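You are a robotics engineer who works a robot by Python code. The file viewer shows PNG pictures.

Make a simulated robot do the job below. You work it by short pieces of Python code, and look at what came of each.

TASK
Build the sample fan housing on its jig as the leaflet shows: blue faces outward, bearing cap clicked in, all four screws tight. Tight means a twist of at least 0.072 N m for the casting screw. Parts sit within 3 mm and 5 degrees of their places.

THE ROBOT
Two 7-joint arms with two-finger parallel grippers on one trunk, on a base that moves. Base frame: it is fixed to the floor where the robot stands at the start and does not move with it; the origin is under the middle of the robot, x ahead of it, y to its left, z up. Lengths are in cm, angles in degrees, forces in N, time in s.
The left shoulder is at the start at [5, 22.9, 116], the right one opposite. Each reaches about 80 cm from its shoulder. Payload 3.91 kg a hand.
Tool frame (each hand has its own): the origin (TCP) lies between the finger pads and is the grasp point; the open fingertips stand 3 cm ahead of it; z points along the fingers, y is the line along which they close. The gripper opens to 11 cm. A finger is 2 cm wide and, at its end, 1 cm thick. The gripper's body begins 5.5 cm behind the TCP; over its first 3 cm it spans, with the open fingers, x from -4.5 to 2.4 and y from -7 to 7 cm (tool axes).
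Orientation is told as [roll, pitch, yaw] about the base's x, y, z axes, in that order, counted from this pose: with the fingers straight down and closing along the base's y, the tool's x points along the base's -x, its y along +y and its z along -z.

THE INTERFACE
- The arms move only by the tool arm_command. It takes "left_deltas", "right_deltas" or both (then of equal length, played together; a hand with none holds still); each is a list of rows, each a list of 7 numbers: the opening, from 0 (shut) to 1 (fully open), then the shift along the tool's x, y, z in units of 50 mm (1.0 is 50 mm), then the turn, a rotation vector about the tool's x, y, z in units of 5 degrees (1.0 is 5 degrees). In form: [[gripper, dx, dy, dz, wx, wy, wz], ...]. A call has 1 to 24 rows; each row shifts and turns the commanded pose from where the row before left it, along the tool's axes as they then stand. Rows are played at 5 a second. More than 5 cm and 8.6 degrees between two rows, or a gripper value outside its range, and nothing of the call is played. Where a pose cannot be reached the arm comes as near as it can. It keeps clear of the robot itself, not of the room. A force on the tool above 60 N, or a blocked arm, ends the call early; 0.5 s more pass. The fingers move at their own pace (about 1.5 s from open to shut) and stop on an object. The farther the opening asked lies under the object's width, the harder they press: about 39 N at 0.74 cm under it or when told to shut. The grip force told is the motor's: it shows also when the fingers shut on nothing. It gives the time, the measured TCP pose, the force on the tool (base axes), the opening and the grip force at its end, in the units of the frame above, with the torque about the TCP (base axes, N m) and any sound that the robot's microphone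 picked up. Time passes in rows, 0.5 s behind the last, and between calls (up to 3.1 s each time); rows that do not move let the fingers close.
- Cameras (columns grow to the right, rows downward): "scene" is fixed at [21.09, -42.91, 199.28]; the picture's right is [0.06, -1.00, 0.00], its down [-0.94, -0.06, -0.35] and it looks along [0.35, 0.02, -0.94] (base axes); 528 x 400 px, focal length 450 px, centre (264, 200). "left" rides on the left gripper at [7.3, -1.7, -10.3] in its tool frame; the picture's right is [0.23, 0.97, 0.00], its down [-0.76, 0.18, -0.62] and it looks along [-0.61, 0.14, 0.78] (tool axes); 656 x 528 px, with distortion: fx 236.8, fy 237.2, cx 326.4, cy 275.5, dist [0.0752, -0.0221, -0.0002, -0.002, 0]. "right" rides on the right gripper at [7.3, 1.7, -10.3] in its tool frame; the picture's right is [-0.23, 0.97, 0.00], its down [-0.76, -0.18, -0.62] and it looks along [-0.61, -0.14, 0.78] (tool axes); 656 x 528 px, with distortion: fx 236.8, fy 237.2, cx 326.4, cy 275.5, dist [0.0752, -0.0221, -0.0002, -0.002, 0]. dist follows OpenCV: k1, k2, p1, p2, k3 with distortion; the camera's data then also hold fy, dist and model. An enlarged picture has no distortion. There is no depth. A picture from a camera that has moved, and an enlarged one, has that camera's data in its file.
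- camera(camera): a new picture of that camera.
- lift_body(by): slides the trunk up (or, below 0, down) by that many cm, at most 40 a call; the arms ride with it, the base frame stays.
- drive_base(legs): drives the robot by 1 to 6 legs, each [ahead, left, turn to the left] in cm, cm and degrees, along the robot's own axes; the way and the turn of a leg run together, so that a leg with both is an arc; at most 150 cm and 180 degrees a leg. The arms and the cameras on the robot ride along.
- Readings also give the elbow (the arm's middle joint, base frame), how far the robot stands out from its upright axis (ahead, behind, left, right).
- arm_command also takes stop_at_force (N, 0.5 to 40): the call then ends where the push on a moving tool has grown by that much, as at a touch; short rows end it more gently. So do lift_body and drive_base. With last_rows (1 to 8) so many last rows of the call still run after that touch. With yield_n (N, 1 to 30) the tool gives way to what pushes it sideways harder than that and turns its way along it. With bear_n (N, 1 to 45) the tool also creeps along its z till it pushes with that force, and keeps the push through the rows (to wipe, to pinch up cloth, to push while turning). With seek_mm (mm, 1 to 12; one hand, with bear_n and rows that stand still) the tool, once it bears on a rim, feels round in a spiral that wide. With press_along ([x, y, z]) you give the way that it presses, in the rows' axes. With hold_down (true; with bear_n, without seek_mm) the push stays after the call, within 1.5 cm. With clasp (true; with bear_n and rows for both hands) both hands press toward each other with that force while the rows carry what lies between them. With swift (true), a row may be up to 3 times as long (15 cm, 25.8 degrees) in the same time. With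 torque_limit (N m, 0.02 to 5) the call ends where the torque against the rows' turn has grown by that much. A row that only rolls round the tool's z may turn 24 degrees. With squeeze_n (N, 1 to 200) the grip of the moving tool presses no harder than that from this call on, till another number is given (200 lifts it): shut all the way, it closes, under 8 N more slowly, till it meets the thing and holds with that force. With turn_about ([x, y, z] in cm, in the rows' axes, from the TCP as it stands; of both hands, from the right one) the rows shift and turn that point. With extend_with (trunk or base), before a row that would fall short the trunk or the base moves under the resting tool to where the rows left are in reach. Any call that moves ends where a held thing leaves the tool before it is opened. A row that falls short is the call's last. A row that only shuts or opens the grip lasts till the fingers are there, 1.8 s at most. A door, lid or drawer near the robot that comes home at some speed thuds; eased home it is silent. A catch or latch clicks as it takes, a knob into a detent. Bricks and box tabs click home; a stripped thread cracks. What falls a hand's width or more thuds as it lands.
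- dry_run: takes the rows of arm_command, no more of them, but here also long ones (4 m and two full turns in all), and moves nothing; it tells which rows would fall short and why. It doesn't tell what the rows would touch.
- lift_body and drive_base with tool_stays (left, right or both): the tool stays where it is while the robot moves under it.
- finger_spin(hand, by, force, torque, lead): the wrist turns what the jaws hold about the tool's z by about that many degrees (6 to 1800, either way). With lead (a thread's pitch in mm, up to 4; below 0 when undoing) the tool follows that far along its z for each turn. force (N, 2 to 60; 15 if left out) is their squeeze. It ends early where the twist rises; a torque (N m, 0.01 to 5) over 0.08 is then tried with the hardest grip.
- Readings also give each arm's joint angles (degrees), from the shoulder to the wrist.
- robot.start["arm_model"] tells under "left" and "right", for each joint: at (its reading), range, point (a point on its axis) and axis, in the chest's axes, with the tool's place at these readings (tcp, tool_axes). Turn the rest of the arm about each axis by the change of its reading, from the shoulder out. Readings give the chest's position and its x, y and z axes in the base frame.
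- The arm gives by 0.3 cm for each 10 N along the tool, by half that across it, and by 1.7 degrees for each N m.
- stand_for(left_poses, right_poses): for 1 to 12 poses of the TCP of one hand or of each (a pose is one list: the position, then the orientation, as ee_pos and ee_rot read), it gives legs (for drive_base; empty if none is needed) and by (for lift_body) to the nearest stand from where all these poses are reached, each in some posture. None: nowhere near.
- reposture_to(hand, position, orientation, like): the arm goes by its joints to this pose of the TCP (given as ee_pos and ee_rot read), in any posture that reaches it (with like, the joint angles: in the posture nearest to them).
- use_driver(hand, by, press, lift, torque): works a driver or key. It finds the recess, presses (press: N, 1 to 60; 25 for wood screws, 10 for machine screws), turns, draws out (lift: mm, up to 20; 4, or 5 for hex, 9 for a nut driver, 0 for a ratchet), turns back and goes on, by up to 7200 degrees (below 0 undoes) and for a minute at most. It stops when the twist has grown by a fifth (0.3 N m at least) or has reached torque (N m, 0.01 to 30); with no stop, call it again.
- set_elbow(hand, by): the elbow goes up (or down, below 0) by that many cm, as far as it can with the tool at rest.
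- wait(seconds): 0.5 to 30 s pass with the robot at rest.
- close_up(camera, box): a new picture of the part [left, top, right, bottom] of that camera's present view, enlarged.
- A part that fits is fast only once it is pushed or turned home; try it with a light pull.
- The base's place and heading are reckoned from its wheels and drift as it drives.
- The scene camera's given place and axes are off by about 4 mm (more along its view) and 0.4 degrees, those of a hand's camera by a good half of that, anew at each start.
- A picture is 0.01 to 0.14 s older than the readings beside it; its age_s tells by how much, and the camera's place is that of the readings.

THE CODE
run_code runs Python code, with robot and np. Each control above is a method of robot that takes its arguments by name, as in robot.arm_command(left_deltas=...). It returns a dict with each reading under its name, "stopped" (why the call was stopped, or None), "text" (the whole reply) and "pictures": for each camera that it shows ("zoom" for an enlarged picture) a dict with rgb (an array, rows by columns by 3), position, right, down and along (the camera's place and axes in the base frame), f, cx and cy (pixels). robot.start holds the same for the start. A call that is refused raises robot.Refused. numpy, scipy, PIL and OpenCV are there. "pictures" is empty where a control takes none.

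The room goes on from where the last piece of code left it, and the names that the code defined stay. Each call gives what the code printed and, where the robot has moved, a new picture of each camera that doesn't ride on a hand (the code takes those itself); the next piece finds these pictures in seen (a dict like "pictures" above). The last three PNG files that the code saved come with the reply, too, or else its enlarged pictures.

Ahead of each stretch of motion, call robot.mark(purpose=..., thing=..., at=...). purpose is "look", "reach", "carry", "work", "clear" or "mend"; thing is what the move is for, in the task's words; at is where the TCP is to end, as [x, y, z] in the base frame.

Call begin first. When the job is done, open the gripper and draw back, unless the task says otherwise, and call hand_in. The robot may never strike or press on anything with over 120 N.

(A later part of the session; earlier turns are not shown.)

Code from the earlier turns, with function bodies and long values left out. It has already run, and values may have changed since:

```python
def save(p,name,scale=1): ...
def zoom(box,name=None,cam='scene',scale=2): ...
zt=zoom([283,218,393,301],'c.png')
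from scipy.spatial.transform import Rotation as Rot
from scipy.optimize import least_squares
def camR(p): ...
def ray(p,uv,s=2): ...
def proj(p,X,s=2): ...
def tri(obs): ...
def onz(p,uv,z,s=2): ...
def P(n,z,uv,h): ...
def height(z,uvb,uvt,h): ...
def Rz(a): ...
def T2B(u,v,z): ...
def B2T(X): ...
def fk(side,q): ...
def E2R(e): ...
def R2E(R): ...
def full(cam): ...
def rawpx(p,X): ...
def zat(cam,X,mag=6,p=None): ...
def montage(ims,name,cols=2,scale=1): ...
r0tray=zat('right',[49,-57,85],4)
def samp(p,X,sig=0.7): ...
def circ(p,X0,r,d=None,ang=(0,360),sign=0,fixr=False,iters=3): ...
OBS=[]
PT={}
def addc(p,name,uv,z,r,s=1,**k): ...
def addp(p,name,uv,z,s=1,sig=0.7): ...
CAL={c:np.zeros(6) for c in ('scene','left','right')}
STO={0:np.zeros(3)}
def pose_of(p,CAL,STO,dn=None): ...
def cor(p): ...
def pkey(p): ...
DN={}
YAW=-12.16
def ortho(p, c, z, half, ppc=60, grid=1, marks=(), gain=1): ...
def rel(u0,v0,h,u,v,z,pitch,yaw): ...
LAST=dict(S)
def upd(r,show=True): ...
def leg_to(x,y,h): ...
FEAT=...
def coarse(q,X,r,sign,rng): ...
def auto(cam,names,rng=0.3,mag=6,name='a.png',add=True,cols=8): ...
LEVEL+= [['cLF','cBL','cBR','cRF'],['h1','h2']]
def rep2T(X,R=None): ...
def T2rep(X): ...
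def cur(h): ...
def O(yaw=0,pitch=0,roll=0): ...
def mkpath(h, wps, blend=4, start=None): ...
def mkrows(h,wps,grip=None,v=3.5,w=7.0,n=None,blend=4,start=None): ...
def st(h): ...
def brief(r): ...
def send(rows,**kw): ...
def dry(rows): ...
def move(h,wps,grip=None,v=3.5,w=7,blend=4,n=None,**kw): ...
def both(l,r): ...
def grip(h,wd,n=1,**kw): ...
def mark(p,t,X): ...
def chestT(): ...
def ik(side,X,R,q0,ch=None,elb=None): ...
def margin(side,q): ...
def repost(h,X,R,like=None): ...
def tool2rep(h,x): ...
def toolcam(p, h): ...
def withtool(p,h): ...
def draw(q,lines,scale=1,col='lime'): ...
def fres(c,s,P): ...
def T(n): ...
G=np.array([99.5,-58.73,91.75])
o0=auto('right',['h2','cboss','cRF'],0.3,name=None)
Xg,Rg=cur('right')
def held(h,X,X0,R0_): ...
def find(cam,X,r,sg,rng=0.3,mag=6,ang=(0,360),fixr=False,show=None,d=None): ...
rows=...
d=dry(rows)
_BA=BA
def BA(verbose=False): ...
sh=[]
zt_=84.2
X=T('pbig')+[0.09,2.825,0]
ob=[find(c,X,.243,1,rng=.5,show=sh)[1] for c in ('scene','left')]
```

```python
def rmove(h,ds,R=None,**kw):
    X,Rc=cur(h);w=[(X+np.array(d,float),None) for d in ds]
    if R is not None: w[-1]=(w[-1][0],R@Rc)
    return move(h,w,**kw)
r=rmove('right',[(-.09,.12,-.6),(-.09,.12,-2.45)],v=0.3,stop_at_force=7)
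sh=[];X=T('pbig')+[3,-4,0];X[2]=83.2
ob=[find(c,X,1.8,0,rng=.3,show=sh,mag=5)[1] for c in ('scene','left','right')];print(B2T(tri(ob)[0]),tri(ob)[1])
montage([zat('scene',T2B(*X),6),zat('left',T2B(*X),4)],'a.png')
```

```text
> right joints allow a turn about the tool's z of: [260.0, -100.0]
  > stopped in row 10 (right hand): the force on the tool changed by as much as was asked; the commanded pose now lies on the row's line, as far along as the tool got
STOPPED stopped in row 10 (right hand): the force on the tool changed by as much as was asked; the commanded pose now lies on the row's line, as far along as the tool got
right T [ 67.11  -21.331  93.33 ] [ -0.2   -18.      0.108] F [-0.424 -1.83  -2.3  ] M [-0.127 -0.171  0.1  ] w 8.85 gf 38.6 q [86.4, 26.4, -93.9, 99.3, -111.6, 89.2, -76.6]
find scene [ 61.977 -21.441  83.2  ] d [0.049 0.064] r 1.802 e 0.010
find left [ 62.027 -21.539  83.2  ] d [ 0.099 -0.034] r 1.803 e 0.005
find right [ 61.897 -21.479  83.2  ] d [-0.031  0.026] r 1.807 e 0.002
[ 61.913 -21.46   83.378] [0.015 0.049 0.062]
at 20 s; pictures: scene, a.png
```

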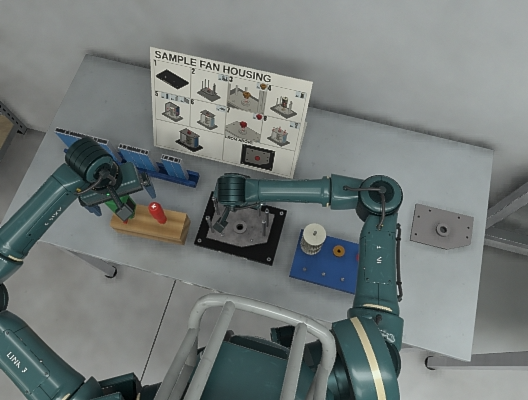

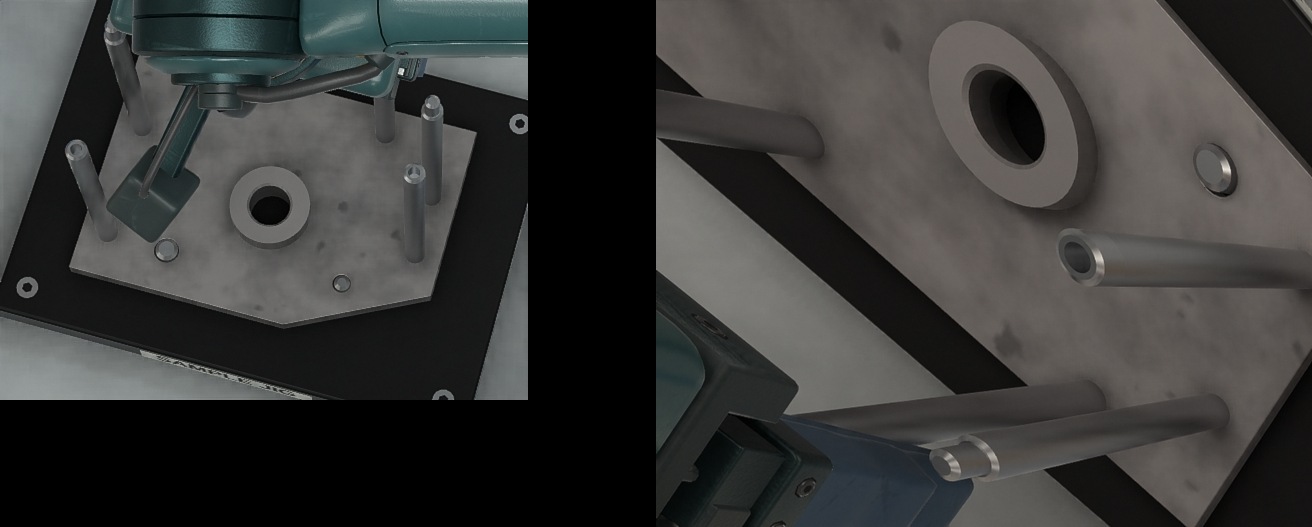

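```python
print(T('bush'),T('cap'),T('rot'),T('shaft'),T('s0'))
print(B2T(tri([(cor(zt),(862,768),2),(cor(r0tray),(-18,100),1)])[0]), B2T(tri([(cor(zt),(63,551),2),(cor(r0tray),(501,91),1)])[0]),B2T(tri([(cor(zt),(177,106),2),(cor(r0tray),(522.5,327),1)])[0]))
X,R=cur('right')
mark('clear','base casting with posts',X+[0,0,8])
rows=mkrows('right',[(X+[0,-.06,-.15],None)])
send({'right':rows+[[10/11,0,0,0,0,0,0]]*2})
B=T('bush');X,R=cur('right')
rows=mkrows('right',[(X+[0,0,9],O(0,-18)),((B[0]+1,B[1]+2,102),None),((B[0],B[1],93),O(-58,0))],v=3.0,blend=3)
for i,rw in enumerate(rows): rw[0]=10/11 if i<4 else 4.6/11
d=dry({'right':rows})
if 'every row' in d['text']:
    mark('reach','bush',(B[0],B[1],85.6));send({'right':rows})
    pr=full('right');pl=full('left');montage([pl,pr],'b.png');save(zat('scene',T2B(B[0],B[1],99),3.5),'c.png',1.5)
    auto('right',['bush'],0.3)
```

```text
[ 62.461 -48.48   83.225] [ 62.44  -54.995  83.75 ] [ 62.456 -40.93   92.161] [ 62.454 -40.949  94.047] [ 55.47  -40.921  82.905]
[ 53.027 -59.435  82.393] [ 53.111 -37.364  82.116] [ 66.015 -37.498  82.397]
  > left_mean force: [-0.3, -0.03, -0.36]
  > right_mean force: [0.38, 0.08, -0.52]
  > right joints allow a turn about the tool's z of: [270.0, -100.0]
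right T [ 67.305 -21.382  93.3  ] [ -0.2   -18.      0.108] F [ 0.335 -0.132 -0.2  ] M [ 0.012 -0.008  0.   ] w 9.99 gf 0.0 q [86.3, 26.4, -94.0, 99.2, -111.8, 89.1, -76.5]
dry: every row is in reach
  > right joints allow a turn about the tool's z of: [210.0, -130.0]
right T [ 62.228 -48.505  92.74 ] [  0.1     0.    -58.192] F [-0.391 -0.084  0.4  ] M [0.02  0.004 0.07 ] w 4.59 gf 0.0 q [77.5, 81.4, -86.7, 132.9, -97.5, 84.6, -40.6]
right bush [-0.354  0.184] r 1.510 e 0.002 sc 0.97
at 24 s; pictures: scene, b.png, c.png, a.png
```

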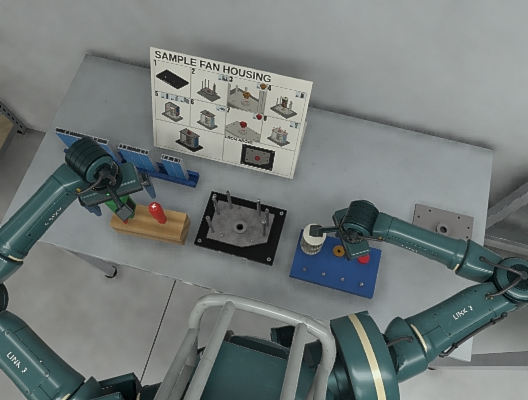

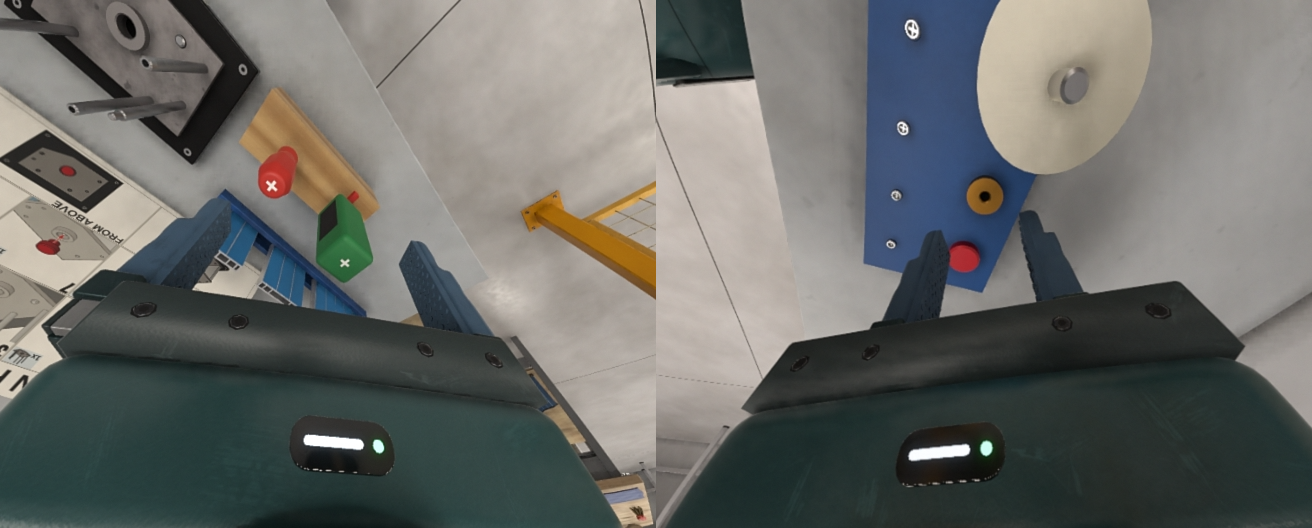

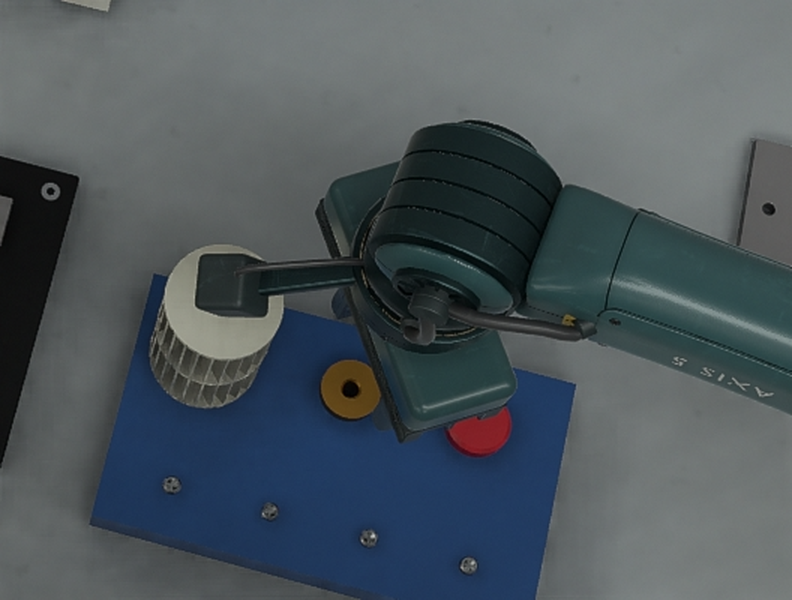

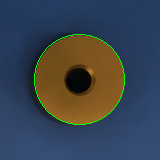

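```python
FEAT['cap']=(1.4,0)
for i in range(4):FEAT['s%d'%i]=(0.38,-1)
FEAT['shaft']=(0.29,0)
auto('right',['cap','rot','shaft','s0','s1','s2','s3'],0.6,add=False)
r2t=zat('right',T2B(59,-50,83),2.5);save(draw(cor(r2t),[PT[n] for n in ('s0','s1','s2','s3','bush','cap')],2),'b.png') if False else draw(cor(r2t),[PT[n] for n in ('s0','s1','s2','s3','bush','cap')],2).save('b.png')
print(LAST['robot x, y, heading'],LAST['chest position'],LAST['chest axes'])
c,Rc=chestT()
for h in ('left','right'):print(c+Rc@fk(h,LAST[h+'_joint angles'])[0],cur(h)[0])
```

```text
right cap [-0.364  0.291] r 1.412 e 0.014 sc 0.74 
right rot [-0.296  0.183] r 2.837 e 0.017 sc 0.30 
right shaft [-0.268  0.168] r 0.336 e 0.009 sc 0.62 BAD
right s0 [-0.361  0.177] r 0.365 e 0.002 sc 1.00 
right s1 [-0.362  0.182] r 0.366 e 0.002 sc 1.00 
right s2 [-0.365  0.18 ] r 0.365 e 0.002 sc 1.00 
right s3 [-0.381  0.168] r 0.366 e 0.003 sc 1.00 
[11.69, -39.8, 17.8] [11.38, -40.02, 116.07] [[0.9528, 0.3036, -0.0001], [-0.3036, 0.9528, 0.0], [0.0001, 0.0, 1.0]]
[ 53.9     0.916 110.015] [ 54.001   0.815 110.03 ]
[ 62.145 -48.468  92.694] [ 62.228 -48.505  92.74 ]
at 24 s; pictures: a.png, b.png
```

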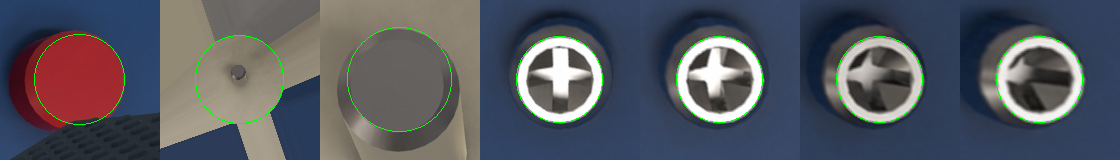

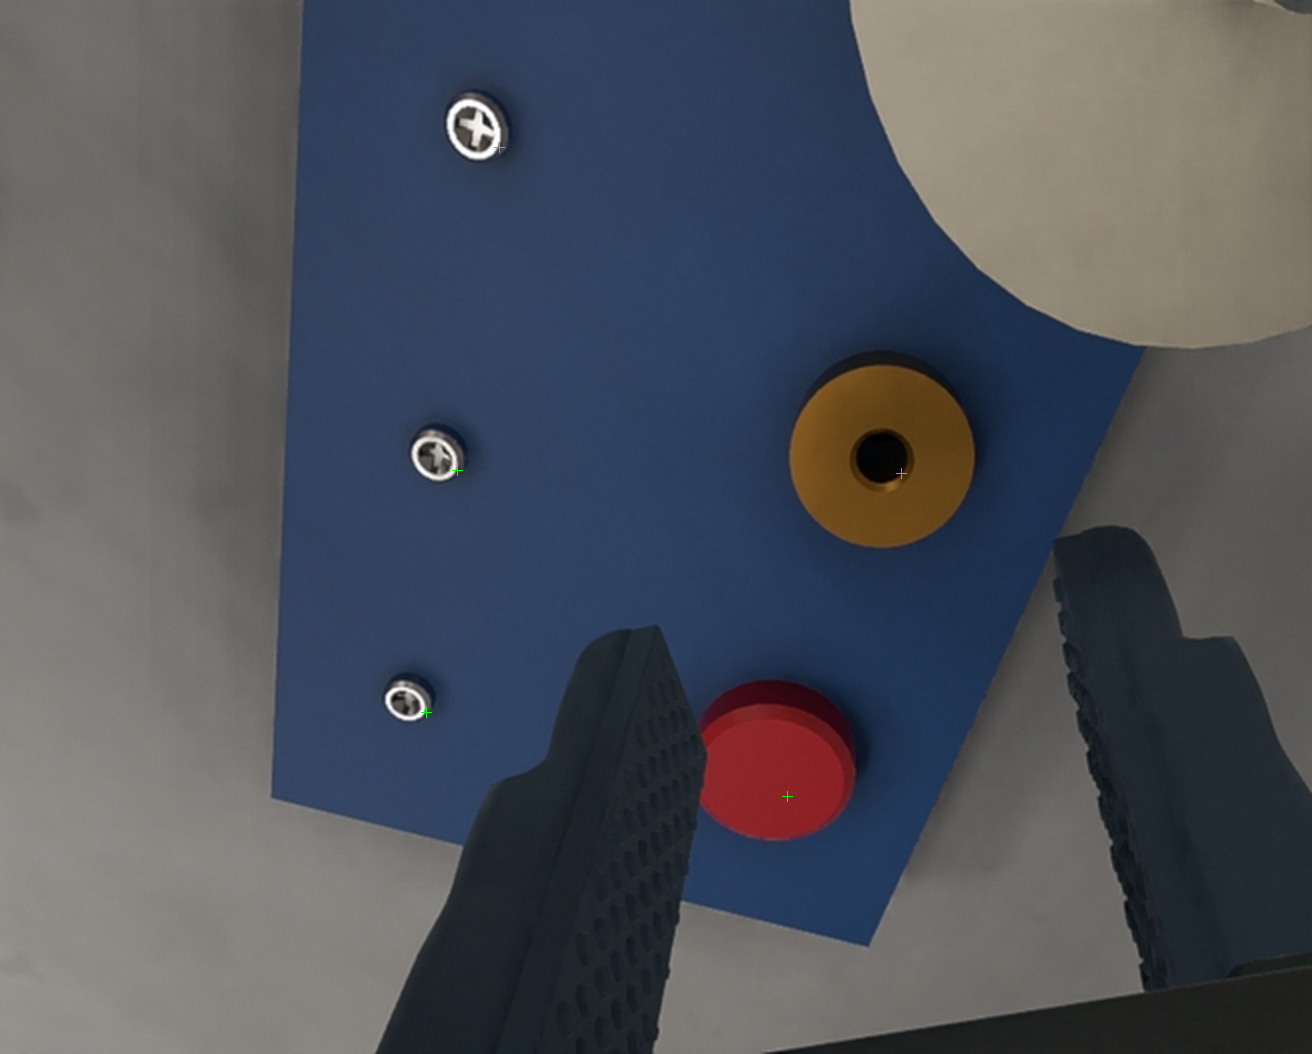

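```python
for i in range(4):FEAT['s%d'%i]=(0.366,-1)
def BA(verbose=False): _BA(verbose,0.15,0.13)
OFF={'left':np.zeros(3),'right':np.zeros(3)};ROFF={'left':None,'right':None}
def cur(h):
    X,R=rep2T(LAST[h+'_ee_pos'],E2R(LAST[h+'_ee_rot']))
    if ROFF[h] is not None and ROFF[h][0]==tuple(LAST[h+'_ee_pos']): R=ROFF[h][1]@R
    return X+OFF[h],R
def fix(h,names=(),rng=0.6,name=None):
    if names: auto(h,names,rng,name=name)
    pf=full(h);k=pkey(pf);ob=[o for o in OBS if pkey(o[0])==k]
    def f(dn):
        r=[dn/np.array([.2]*3+[.12]*3)]
        for p,n,uv,sg in ob:
            o,R=pose_of(p,CAL,STO,dn);X=(PT[n]-o)@R;r.append((X[:2]/X[2]*p['f']+[p['cx']-.5,p['cy']-.5]-uv)/max(sg,0.01*p['f']/X[2]))
        return np.concatenate(r)
    s=least_squares(f,np.zeros(6),loss='soft_l1',f_scale=2);dn=s.x;DN[k]=dn
    o,_=pose_of(pf,CAL,STO);X=T2B(*rep2T(LAST[h+'_ee_pos']));Q=Rot.from_rotvec(np.radians(dn[3:])).as_matrix()
    OFF[h]=B2T(o+dn[:3]+Q@(X-o)-X);ROFF[h]=(tuple(LAST[h+'_ee_pos']),Rz(-YAW)@Q@Rz(YAW))
    print('fix',h,'n',len(ob),'cost %.1f'%s.cost,'off',OFF[h],'rot',dn[3:],'->',cur(h)[0],R2E(cur(h)[1]))
auto('right',['s0','s1','s2','s3'],0.6,name=None)
# the casting on the jig
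PB=T('pbig')+[2.99,-4.0,0];
REL={'LF':(-2.9,6.82),'BL':(4.9,4.02),'BR':(4.91,-3.99),'RF':(-0.2,-6.79)}
PT['kboss']=T2B(PB[0],PB[1],83.2);FEAT['kboss']=(1.8,0)
for n,d in REL.items(): PT['k'+n]=T2B(PB[0]+d[0],PB[1]+d[1],94.16);FEAT['k'+n]=(.243,1)
LEVEL.append(['k'+n for n in REL])
auto('scene',['kboss','kLF','kBL','kBR','kRF'],0.15,name='a.png');auto('left',['jFL','jNL','kboss','kLF','kBL'],0.3,name='b.png')
BA()
for n in ('kboss','kLF','kBL','kBR','kRF','bush','rot','cap','s0','jFL'):print(n,T(n))
fix('right')
```

```text
right s0 [-0.361  0.177] r 0.365 e 0.002 sc 1.00 
right s1 [-0.362  0.182] r 0.366 e 0.002 sc 1.00 
right s2 [-0.365  0.18 ] r 0.365 e 0.002 sc 1.00 
right s3 [-0.381  0.168] r 0.366 e 0.003 sc 1.00 
scene kboss [0.066 0.055] r 1.802 e 0.009 sc 0.89 
scene kLF [0.051 0.058] r 0.242 e 0.010 sc 0.77 
scene kBL [0.047 0.055] r 0.235 e 0.009 sc 0.96 
scene kBR [0.042 0.072] r 0.241 e 0.009 sc 0.94 
scene kRF [0.049 0.081] r 0.243 e 0.008 sc 0.72 
left jFL [ 0.042 -0.057] r 0.481 e 0.005 sc 1.00 
left jNL [ 0.029 -0.044] r 0.480 e 0.003 sc 1.00 
left kboss [ 0.094 -0.047] r 1.803 e 0.003 sc 0.82 
left kLF [ 0.072 -0.047] r 0.245 e 0.002 sc 1.00 
left kBL [ 0.088 -0.065] r 0.243 e 0.002 sc 1.00 
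cost 27.367386045521208 155
scene [-0.456  0.057  0.173  0.081  0.078  0.294] [0.178 0.169 0.174 0.066 0.078 0.099]
left [ 0.085 -0.025  0.104  0.    -0.089  0.066] [0.028 0.043 0.116 0.097 0.088 0.062]
right [-0.24   0.038  0.09  -0.105 -0.1   -0.006] [0.027 0.041 0.115 0.087 0.087 0.06 ]
stand 1 [-0.051 -0.509 -0.337] [0.139 0.136 0.106]
kboss [ 61.941 -21.442  83.332]
kLF [ 59.019 -14.646  94.297]
kBL [ 66.803 -17.437  94.297]
kBR [ 66.808 -25.425  94.297]
kRF [ 61.71  -28.214  94.297]
bush [ 62.457 -48.46   83.271]
rot [ 62.447 -40.923  92.217]
cap [ 62.438 -54.972  83.802]
s0 [ 55.458 -40.911  82.99 ]
jFL [ 69.215 -11.823  81.57 ]
fix right n 5 cost 1.3 off [ 0.328 -0.1    0.002] rot [-0.012 -0.035  0.028] -> [ 62.608 -48.608  92.742] [  0.129  -0.023 -58.149]
at 24 s; pictures: a.png, b.png
```

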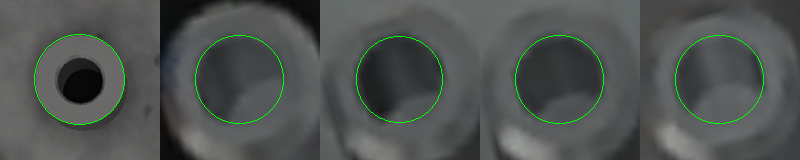

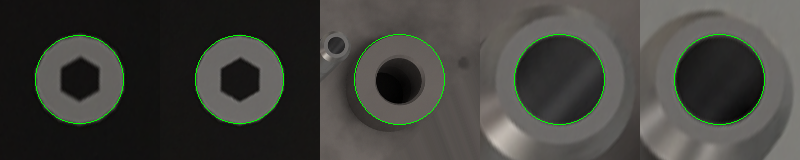

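```python
B=T('bush')
r=move('right',[((B[0],B[1],89),None),((B[0],B[1],85.63),O(-58))],v=1.5)
pr=full('right');save(pr,'b.png',1.3)
fix('right',['s1','s2','s3','bush'],0.6,'a.png')
```

```text
> right joints allow a turn about the tool's z of: [210.0, -130.0]
right T [ 62.357 -48.385  85.612] [  0.1    -0.1   -58.077] F [-0.126  0.587 -0.5  ] M [-0.014  0.017  0.01 ] w 4.59 gf 0.2 q [72.5, 77.9, -96.3, 129.0, -108.1, 74.4, -38.6]
right s1 [-0.273  0.086] r 0.365 e 0.002 sc 1.00 
right s2 [-0.282  0.07 ] r 0.367 e 0.002 sc 1.00 
right s3 [-0.281  0.061] r 0.368 e 0.002 sc 1.00 
right bush [-0.254  0.046] r 1.520 e 0.002 sc 0.78 
fix right n 4 cost 1.9 off [ 0.273 -0.029 -0.054] rot [-0.048  0.066  0.064] -> [ 62.302 -48.314  85.556] [  0.022  -0.123 -58.013]
at 26 s; pictures: scene, b.png, a.png
```

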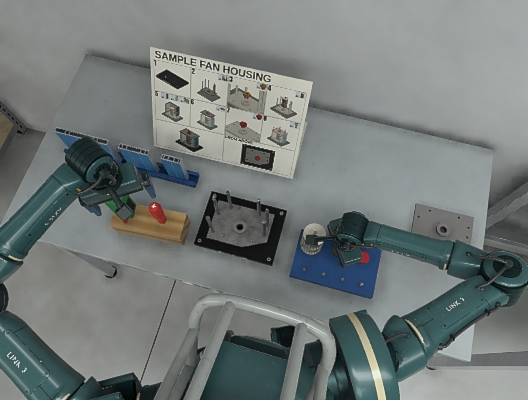

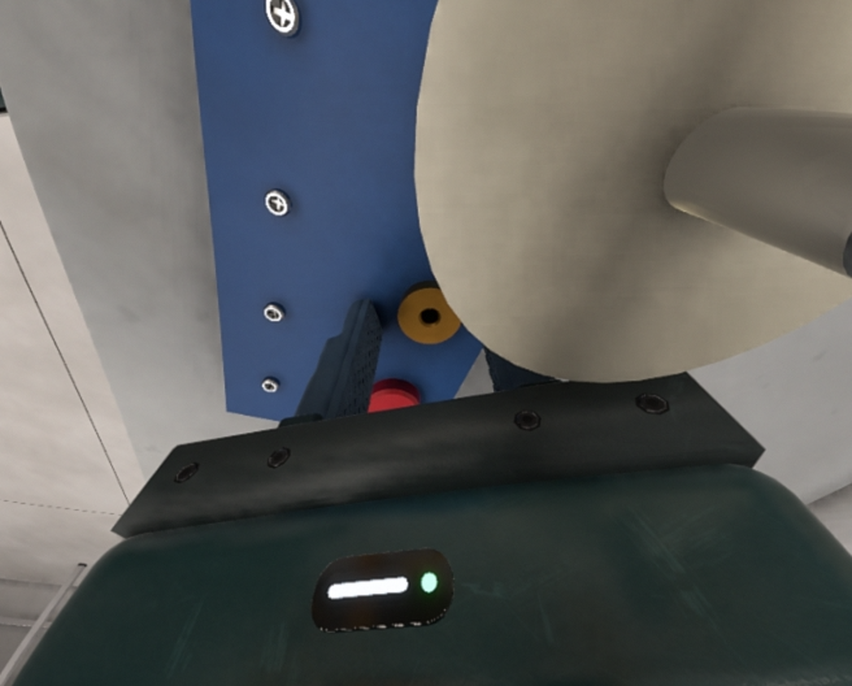

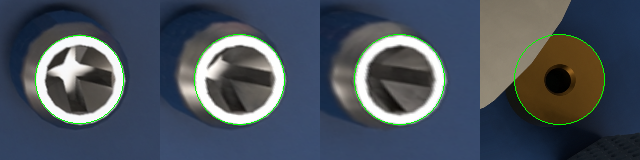

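```python
r=grip('right',0,squeeze_n=22)
Xg,Rg=cur('right');K=T('kboss')
mark('carry','bush',(K[0]-.2,K[1],86.45))
rows={'right':mkrows('right',[(Xg+[0,0,10],Rg),((Xg[0],Xg[1],102),None),((K[0]-.2,K[1],102),O(-3)),((K[0]-.2,K[1],97),O(0)),((K[0]-.2,K[1],90.6),O(0))],v=3.0,blend=5)}
d=dry(rows)
if 'every row' in d['text'] and 2.6<LAST['right_width']<3.2:
    send(rows)
    pr=full('right');pl=full('left');montage([pl,pr],'b.png')
    fix('right',['kLF','kRF','jNR','kboss'],0.6,'a.png')
```

```text
> left_mean force: [0.2, 0.02, 0.09]
  > right_mean force: [1.51, 0.06, 0.13]
  > right joints allow a turn about the tool's z of: [210.0, -130.0]
right T [ 62.56  -48.423  85.646] [  0.1    -0.1   -58.077] F [2.199 1.19  0.8  ] M [ 0.009 -0.09   0.03 ] w 2.94 gf 22.4 q [72.5, 77.8, -96.2, 128.8, -108.1, 74.3, -38.7]
dry: every row is in reach
  > right joints allow a turn about the tool's z of: [250.0, -90.0]
right T [ 61.677 -21.36   90.606] [0.    0.5   0.323] F [-0.726  0.048 -0.4  ] M [ 0.012 -0.008  0.01 ] w 2.93 gf 22.6 q [81.0, 26.3, -90.4, 98.3, -98.2, 86.7, -78.6]
right kLF [-0.139  0.015] r 0.244 e 0.000 sc 1.00 
right kRF [-0.538  0.11 ] r 0.234 e 0.020 sc 0.35 
right jNR [-0.133  0.059] r 0.478 e 0.003 sc 1.00 
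right kboss [-0.134  0.04 ] r 1.798 e 0.004 sc 0.53 
fix right n 4 cost 64.5 off [ 0.25   0.111 -0.115] rot [-0.662  0.67  -0.012] -> [ 61.654 -21.221  90.545] [-0.786  1.02   0.3  ]
at 32 s; pictures: scene, b.png, a.png
```

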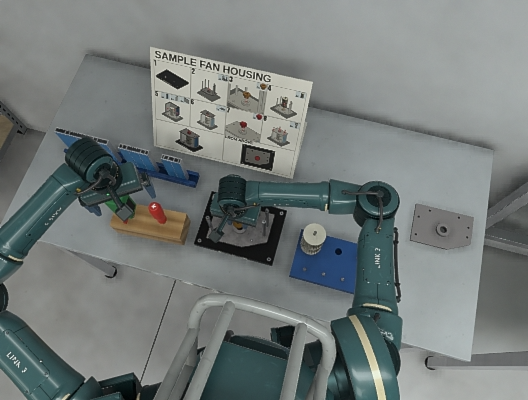

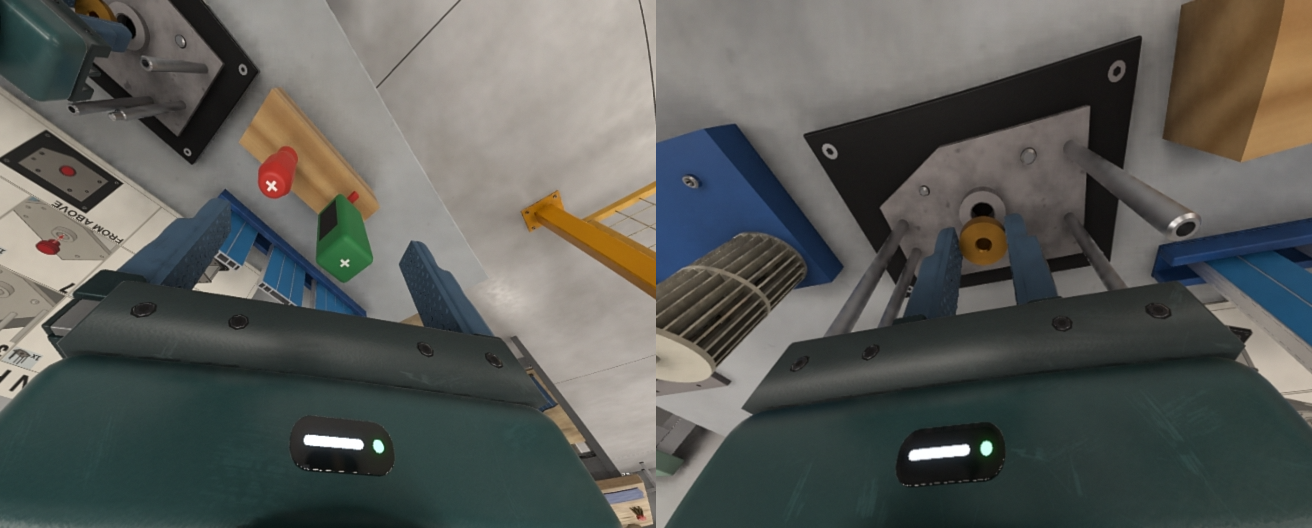

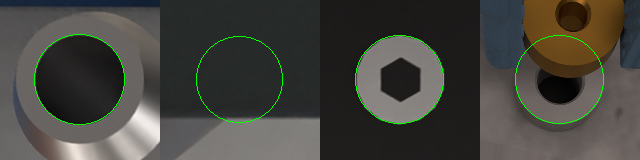

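```python
def drop(cam,names):
    k=pkey(full(cam));OBS[:]=[o for o in OBS if not(pkey(o[0])==k and o[1] in names)];DN.pop(k,None)
def auto(cam,names,rng=0.3,mag=6,name='a.png',add=True,cols=8):
    pf=full(cam);qf=cor(pf);th=[];out={}
    for n in names:
        r,sg=FEAT[n][:2];c=rawpx(qf,PT[n])
        if not(5<c[0]<pf['rgb'].shape[1]-5 and 5<c[1]<pf['rgb'].shape[0]-5):print(n,'outside');continue
        dist=np.linalg.norm(PT[n]-qf['position'])
        p=zat(cam,PT[n],min(mag,max(1.2,0.5*dist/r)),qf);q=cor(p);X,sc=coarse(q,PT[n],r,sg,rng);X,r2,e=circ(q,X,r,d=min(0.3*r,0.12),sign=sg)
        ok=e<0.016 and abs(r2-r)<0.02+0.03*r and sc>0.5
        print(cam,n,B2T(X-PT[n])[:2],'r %.3f e %.3f sc %.2f'%(r2,e,sc),'' if ok else 'BAD')
        if ok and add:OBS.append((p,n,proj(q,X,1),max(0.35,0.004*p['f']/dist)))
        out[n]=X;th.append(ortho(q,B2T(X),X[2],r*1.8,80/(r*1.8),0,[list(B2T(X)[:2])+[r2]]))
    if name and th:montage(th,name,cols)
    return out
drop('right',['kRF']);fix('right',['jNL','s0'])
X,R=cur('right');sh=[]
Y,_=find('right',X+R@[-.05,0,2.36],1.5,0,show=sh,mag=4)
print('bush-boss',Y-K)
montage([zat('right',T2B(*Y),4),zat('left',T2B(62.5,-15.2,95),3)],'a.png');montage(sh,'b.png')
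q=toolcam(withtool(zat('right',tool2rep('right',[2.4,0,-6]),1.15),'right'),'right');draw(q,[[(2.35,-5.75,-5.5),(2.35,5.75,-5.5),(2.35,5.75,-7),(2.35,-5.75,-7),(2.35,-5.75,-5.5)]],1.5).save('c.png')
```

```text
right jNL [-0.142  0.027] r 0.479 e 0.003 sc 1.00 
right s0 [-0.116  0.056] r 0.361 e 0.003 sc 0.92 
fix right n 5 cost 2.7 off [0.135 0.005 0.007] rot [-0.127  0.    -0.052] -> [ 61.539 -21.326  90.667] [-0.125  0.474  0.27 ]
find right [ 61.691 -21.326  88.307] d [0.122 0.005] r 1.490 e 0.004
bush-boss [-0.25   0.115  4.975]
at 32 s; pictures: a.png, b.png, c.png
```

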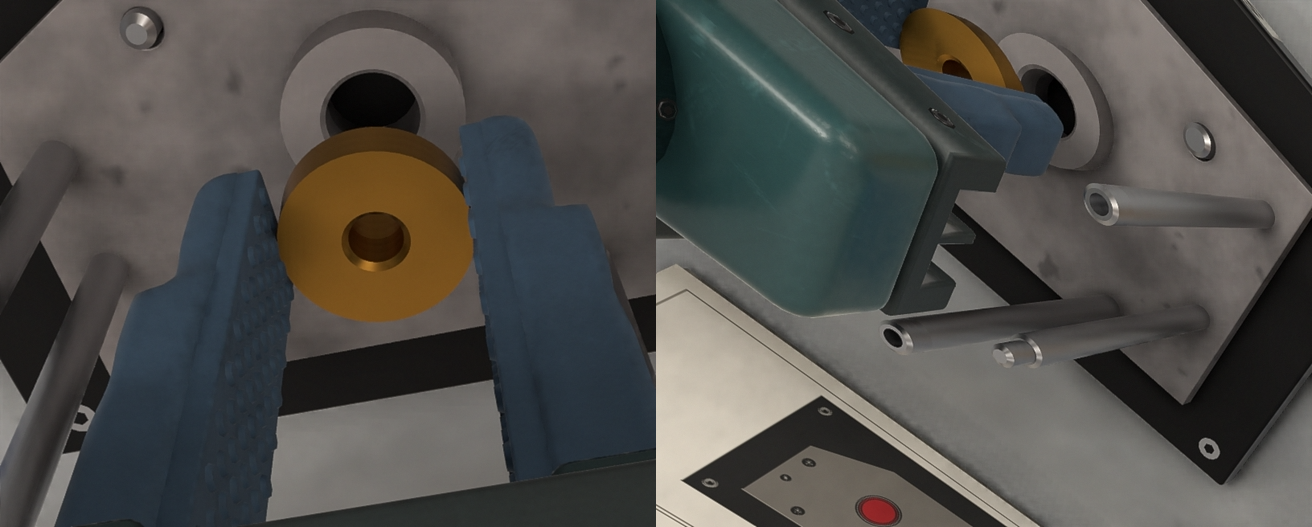

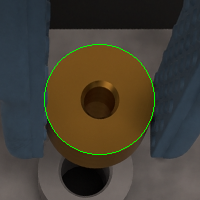

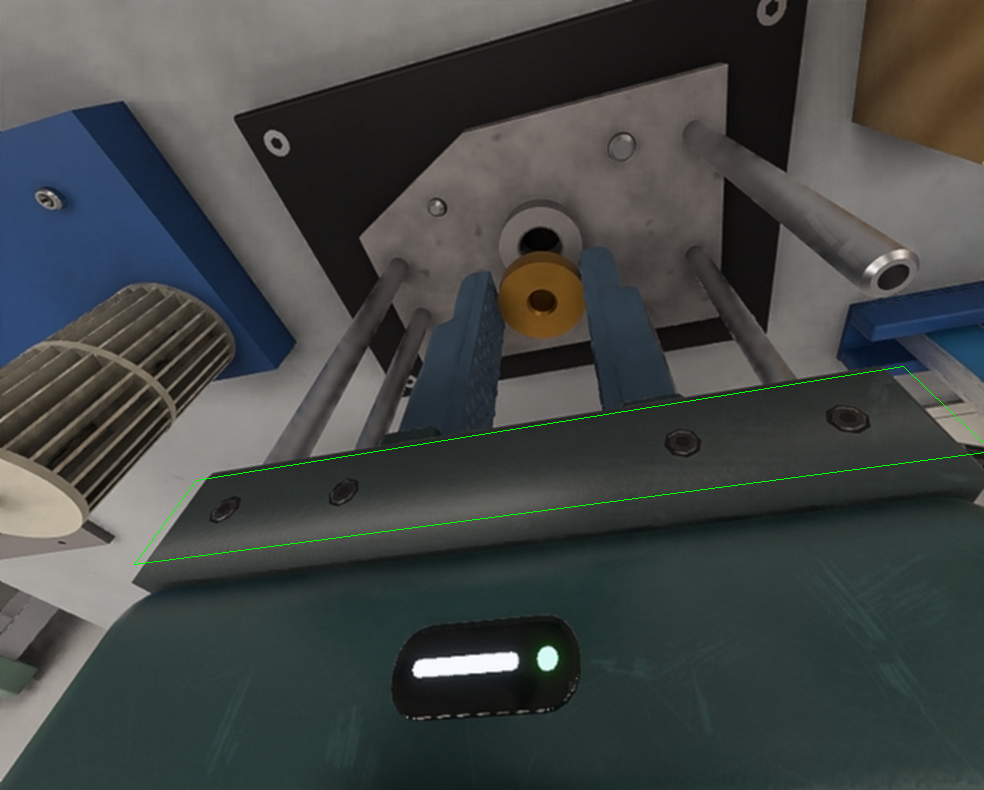

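```python
r=rmove('right',[(.21,-.115,-1.0),(.21,-.115,-4.4)],R=Rot.from_euler('y',-0.4,degrees=True).as_matrix(),v=0.4,stop_at_force=5)
fix('right',['jNL','jNR','kLF','s0'])
X,R=cur('right');sh=[]
Y,_=find('right',X+R@[-.2,0,2.4],1.5,0,show=sh,mag=4);print('bush-boss',Y-K)
montage([zat('right',T2B(*Y),4),zat('left',T2B(*Y),3)],'a.png')
```

```text
> right joints allow a turn about the tool's z of: [270.0, -90.0]
right T [ 61.701 -21.466  86.427] [ 0.2   -0.2    0.223] F [ 1.719 -0.857  2.9  ] M [-0.046 -0.071  0.02 ] w 2.93 gf 22.5 q [77.3, 25.9, -93.1, 96.5, -102.6, 82.7, -79.0]
right jNL [-0.108 -0.019] r 0.481 e 0.003 sc 1.00 
right jNR [-0.135 -0.116] r 0.481 e 0.003 sc 1.00 
kLF outside
s0 outside
fix right n 2 cost 0.5 off [ 0.127  0.068 -0.074] rot [ 0.    -0.011  0.074] -> [ 61.693 -21.403  86.346] [ 0.202 -0.21   0.297]
find right [ 61.971 -21.521  83.947] d [ 0.069 -0.127] r 1.522 e 0.003
bush-boss [ 0.03  -0.079  0.615]
at 35 s; pictures: scene, a.png
```

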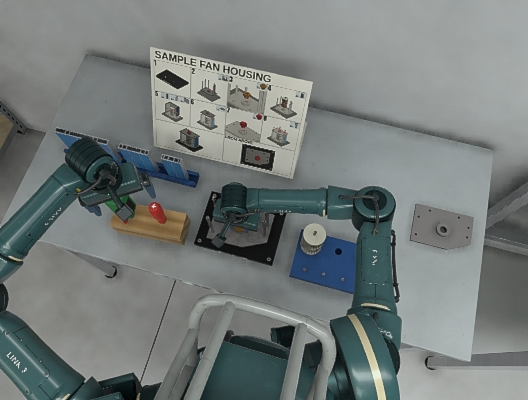

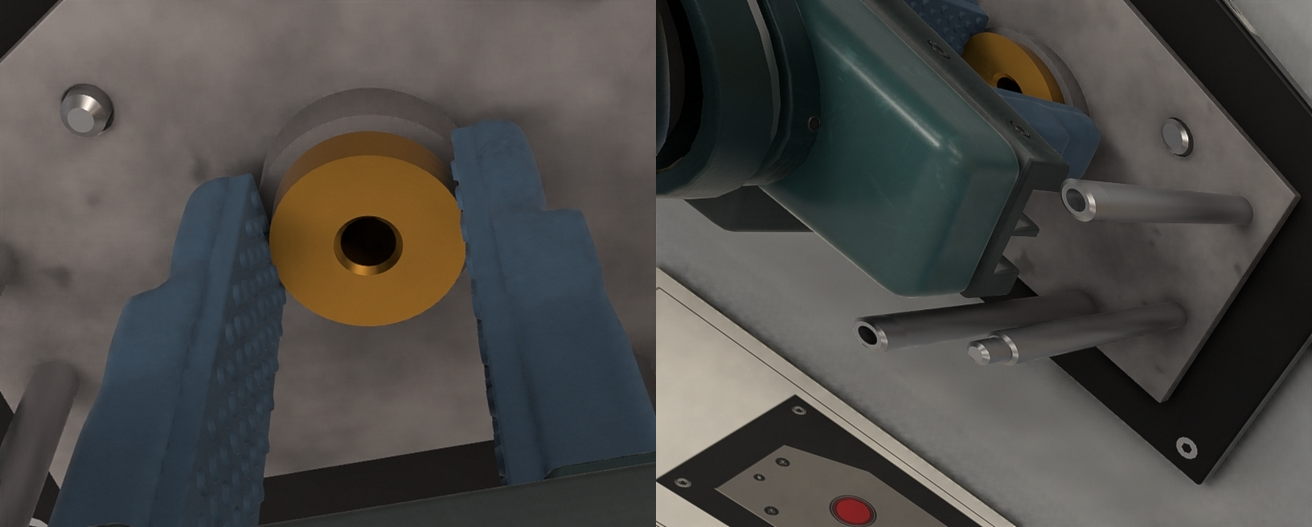

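```python
X,R=cur('right');RT=T('rot')
mark('clear','bush',X+[0,0,12])
r=grip('right',4.4)
X,R=cur('right');OFF['right']*=1
mark('reach','rotor',(RT[0],RT[1],92.2))
rows={'right':mkrows('right',[((X[0],X[1],97),R),((X[0],X[1],101),None),((RT[0]-.12,RT[1],101),O(0)),((RT[0]-.12,RT[1],97),O(0))],grip=7.6,v=3.0,blend=3)}
d=dry(rows)
if 'every row' in d['text']:
    send(rows)
    pr=full('right');pl=full('left');montage([pl,pr],'b.png')
    fix('right',['s0','s1','s2','jNR','rot'],0.6,'a.png')
PT['kbush']=T2B(K[0],K[1],84.13);FEAT['kbush']=(1.5,0)
a=find('scene',T('kbush'),1.5,0);b=find('left',T('kbush'),1.5,0);print(B2T(tri([a[1],b[1]])[0]))
```

```text
> left_mean force: [-0.14, 0.03, -0.1]
  > right_mean force: [0.33, -0.2, 0.49]
  > right joints allow a turn about the tool's z of: [270.0, -90.0]
right T [ 61.693 -21.403  86.326] [ 0.2   -0.1    0.323] F [ 0.238 -0.153  0.1  ] M [0.029 0.006 0.02 ] w 4.42 gf 0.1 q [77.3, 25.9, -93.1, 96.5, -102.5, 82.8, -79.1]
dry: every row is in reach
  > right joints allow a turn about the tool's z of: [260.0, -80.0]
right T [ 62.115 -40.941  96.806] [-0.1    0.2    0.023] F [-0.6   -0.538 -0.7  ] M [-0.029 -0.006  0.   ] w 7.63 gf 0.0 q [84.6, 65.2, -84.0, 128.5, -91.0, 92.4, -87.2]
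right s0 [-0.099 -0.097] r 0.363 e 0.002 sc 1.00 
right s1 [-0.097 -0.089] r 0.363 e 0.002 sc 1.00 
right s2 [-0.104 -0.087] r 0.364 e 0.003 sc 0.94 
right jNR [-0.123 -0.034] r 0.479 e 0.003 sc 1.00 
right rot [-0.03  -0.109] r 2.823 e 0.007 sc 0.70 
fix right n 5 cost 6.5 off [ 0.055  0.116 -0.061] rot [-0.232 -0.16  -0.054] -> [ 62.043 -40.893  96.819] [-0.293 -0.005 -0.032]
find scene [ 61.859 -21.474  84.13 ] d [-0.081 -0.032] r 1.501 e 0.008
find left [ 61.943 -21.516  84.13 ] d [ 0.003 -0.074] r 1.497 e 0.003
[ 61.875 -21.478  84.21 ]
at 39 s; pictures: scene, b.png, a.png
```

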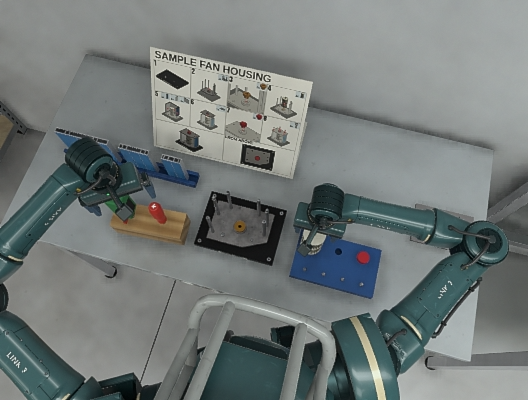

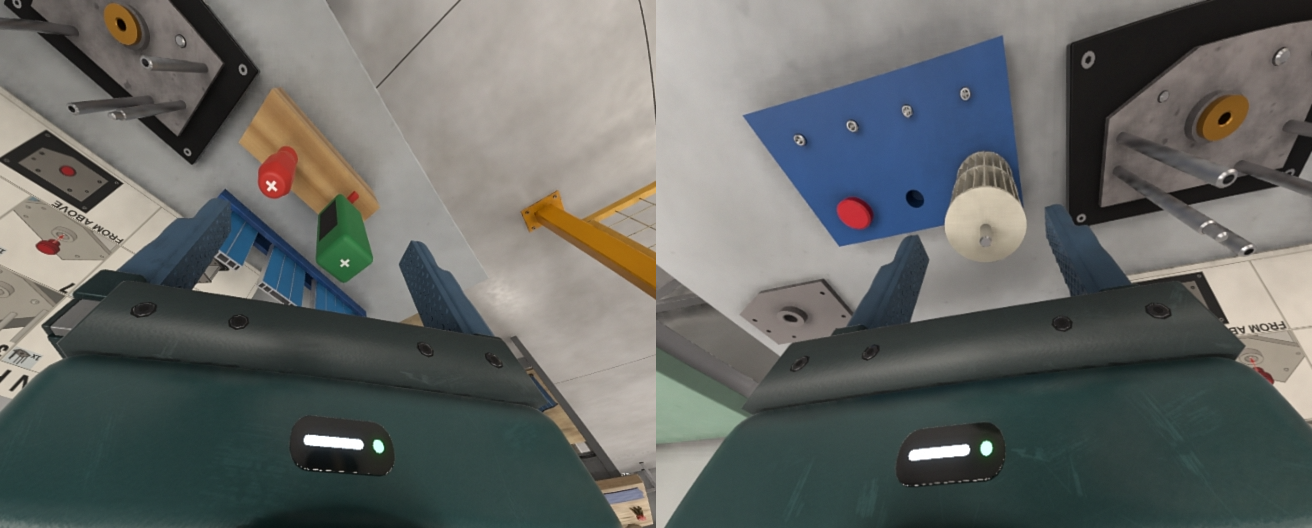

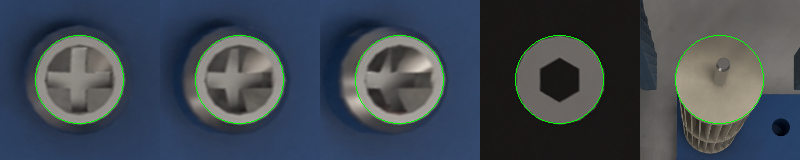

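```python
del PT['kbush']
r=move('right',[((RT[0],RT[1],95),None),((RT[0],RT[1],92.1),O(0))],v=1.3)
fix('right',['s0','s1','s2','s3','rot'],0.6)
X,R=cur('right')
if np.abs(X[:2]-RT[:2]).max()<0.3:
    r=grip('right',0,squeeze_n=16)
    fix('right',['s0','s1','s2','s3'],0.6);Y0,_=find('right',RT,2.83,-1,mag=2.3);Xg,Rg=cur('right')
save(full('right'),'a.png')
```

```text
> right joints allow a turn about the tool's z of: [260.0, -80.0]
right T [ 62.641 -40.87   92.159] [0.3   0.3   0.023] F [-0.705 -0.05  -0.4  ] M [-0.023 -0.036  0.02 ] w 7.63 gf 0.2 q [78.5, 65.1, -87.2, 126.6, -98.2, 86.5, -88.7]
right s0 [-0.056 -0.038] r 0.362 e 0.001 sc 1.00 
right s1 [-0.063 -0.017] r 0.362 e 0.002 sc 1.00 
right s2 [-0.07  -0.005] r 0.362 e 0.002 sc 0.94 
right s3 [-0.076  0.022] r 0.362 e 0.002 sc 0.99 
right rot [-0.081 -0.162] r 2.893 e 0.032 sc 0.34 BAD
fix right n 4 cost 0.5 off [0.056 0.054 0.069] rot [-0.016 -0.003  0.071] -> [ 62.642 -40.932  92.289] [0.285 0.294 0.093]
  > left_mean force: [0.01, 0.26, -0.14]
  > right_mean force: [0.22, 0.35, -0.12]
  > right joints allow a turn about the tool's z of: [260.0, -80.0]
right T [ 62.644 -40.942  92.319] [ 0.7    0.1   -0.077] F [0.251 0.259 0.3  ] M [ 0.002 -0.01  -0.01 ] w 5.57 gf 13.1 q [78.4, 65.3, -87.0, 126.9, -98.4, 86.2, -88.7]
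right s0 [-0.109 -0.005] r 0.364 e 0.002 sc 1.00 
right s1 [-0.116 -0.02 ] r 0.365 e 0.002 sc 1.00 
right s2 [-0.125 -0.039] r 0.365 e 0.002 sc 0.92 
right s3 [-0.13  -0.056] r 0.365 e 0.003 sc 0.96 
fix right n 4 cost 0.4 off [ 0.109  0.008 -0.062] rot [ 0.007 -0.014  0.071] -> [ 62.697 -40.987  92.188] [ 0.71   0.088 -0.006]
find right [ 62.443 -41.021  92.217] d [-0.004 -0.098] r 2.811 e 0.016
at 42 s; pictures: scene, a.png
```

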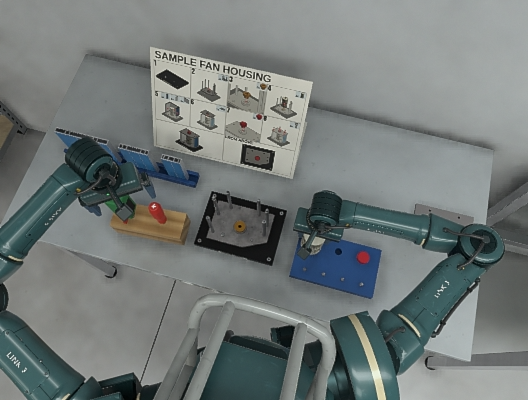

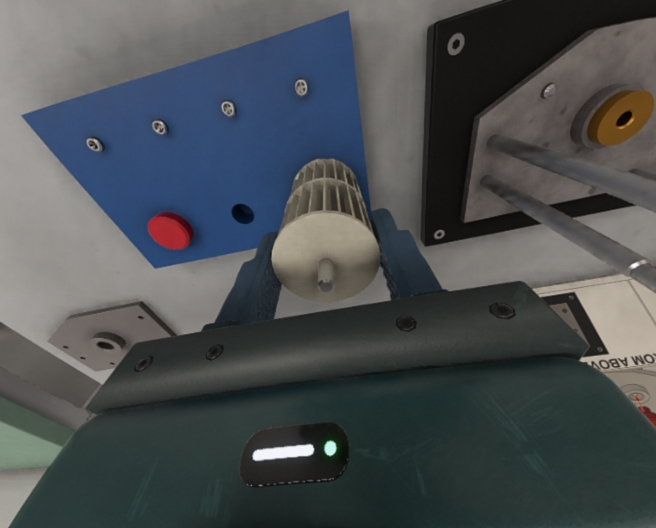

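```python
KB=np.array([61.875,-21.475,84.13])
mark('carry','rotor',(KB[0]+.25,KB[1],93.9))
rows={'right':mkrows('right',[(Xg+[0,0,3.2],O(0)),(Xg+[0,0,6.5],None),((55.8,-33,99),None),((55.8,-24,99),None),((KB[0]+.2,KB[1],98.7),None),((KB[0]+.2,KB[1],97.0),O(0))],v=2.4,blend=3)}
d=dry(rows)
if 'every row' in d['text']:
    send(rows)
    pr=full('right');pl=full('left')
    fix('right',['jNL','jNR','s0','s1'],0.6)
    zs=zat('scene',T2B(KB[0],KB[1],88),6);zl_=zat('left',T2B(KB[0],KB[1],88),4)
    montage([zl_,pr,zs,zat('right',T2B(KB[0]-2,KB[1],91),3)],'b.png')
```

```text
dry: every row is in reach
  > right joints allow a turn about the tool's z of: [250.0, -90.0]
right T [ 61.893 -21.284  96.698] [-0.4   -0.2   -0.077] F [ 0.531 -0.09  -0.9  ] M [-0.041  0.001 -0.01 ] w 5.57 gf 13.4 q [86.7, 26.5, -85.7, 99.2, -92.7, 93.7, -77.9]
right jNL [-0.171  0.055] r 0.481 e 0.003 sc 1.00 
right jNR [-0.162 -0.022] r 0.481 e 0.004 sc 1.00 
right s0 [-0.137 -0.068] r 0.363 e 0.004 sc 0.83 
right s1 [-0.131 -0.077] r 0.364 e 0.004 sc 0.91 
fix right n 4 cost 1.7 off [ 0.154 -0.016 -0.097] rot [-0.046 -0.044 -0.069] -> [ 61.938 -21.309  96.663] [-0.436 -0.253 -0.146]
at 45 s; pictures: scene, b.png
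```

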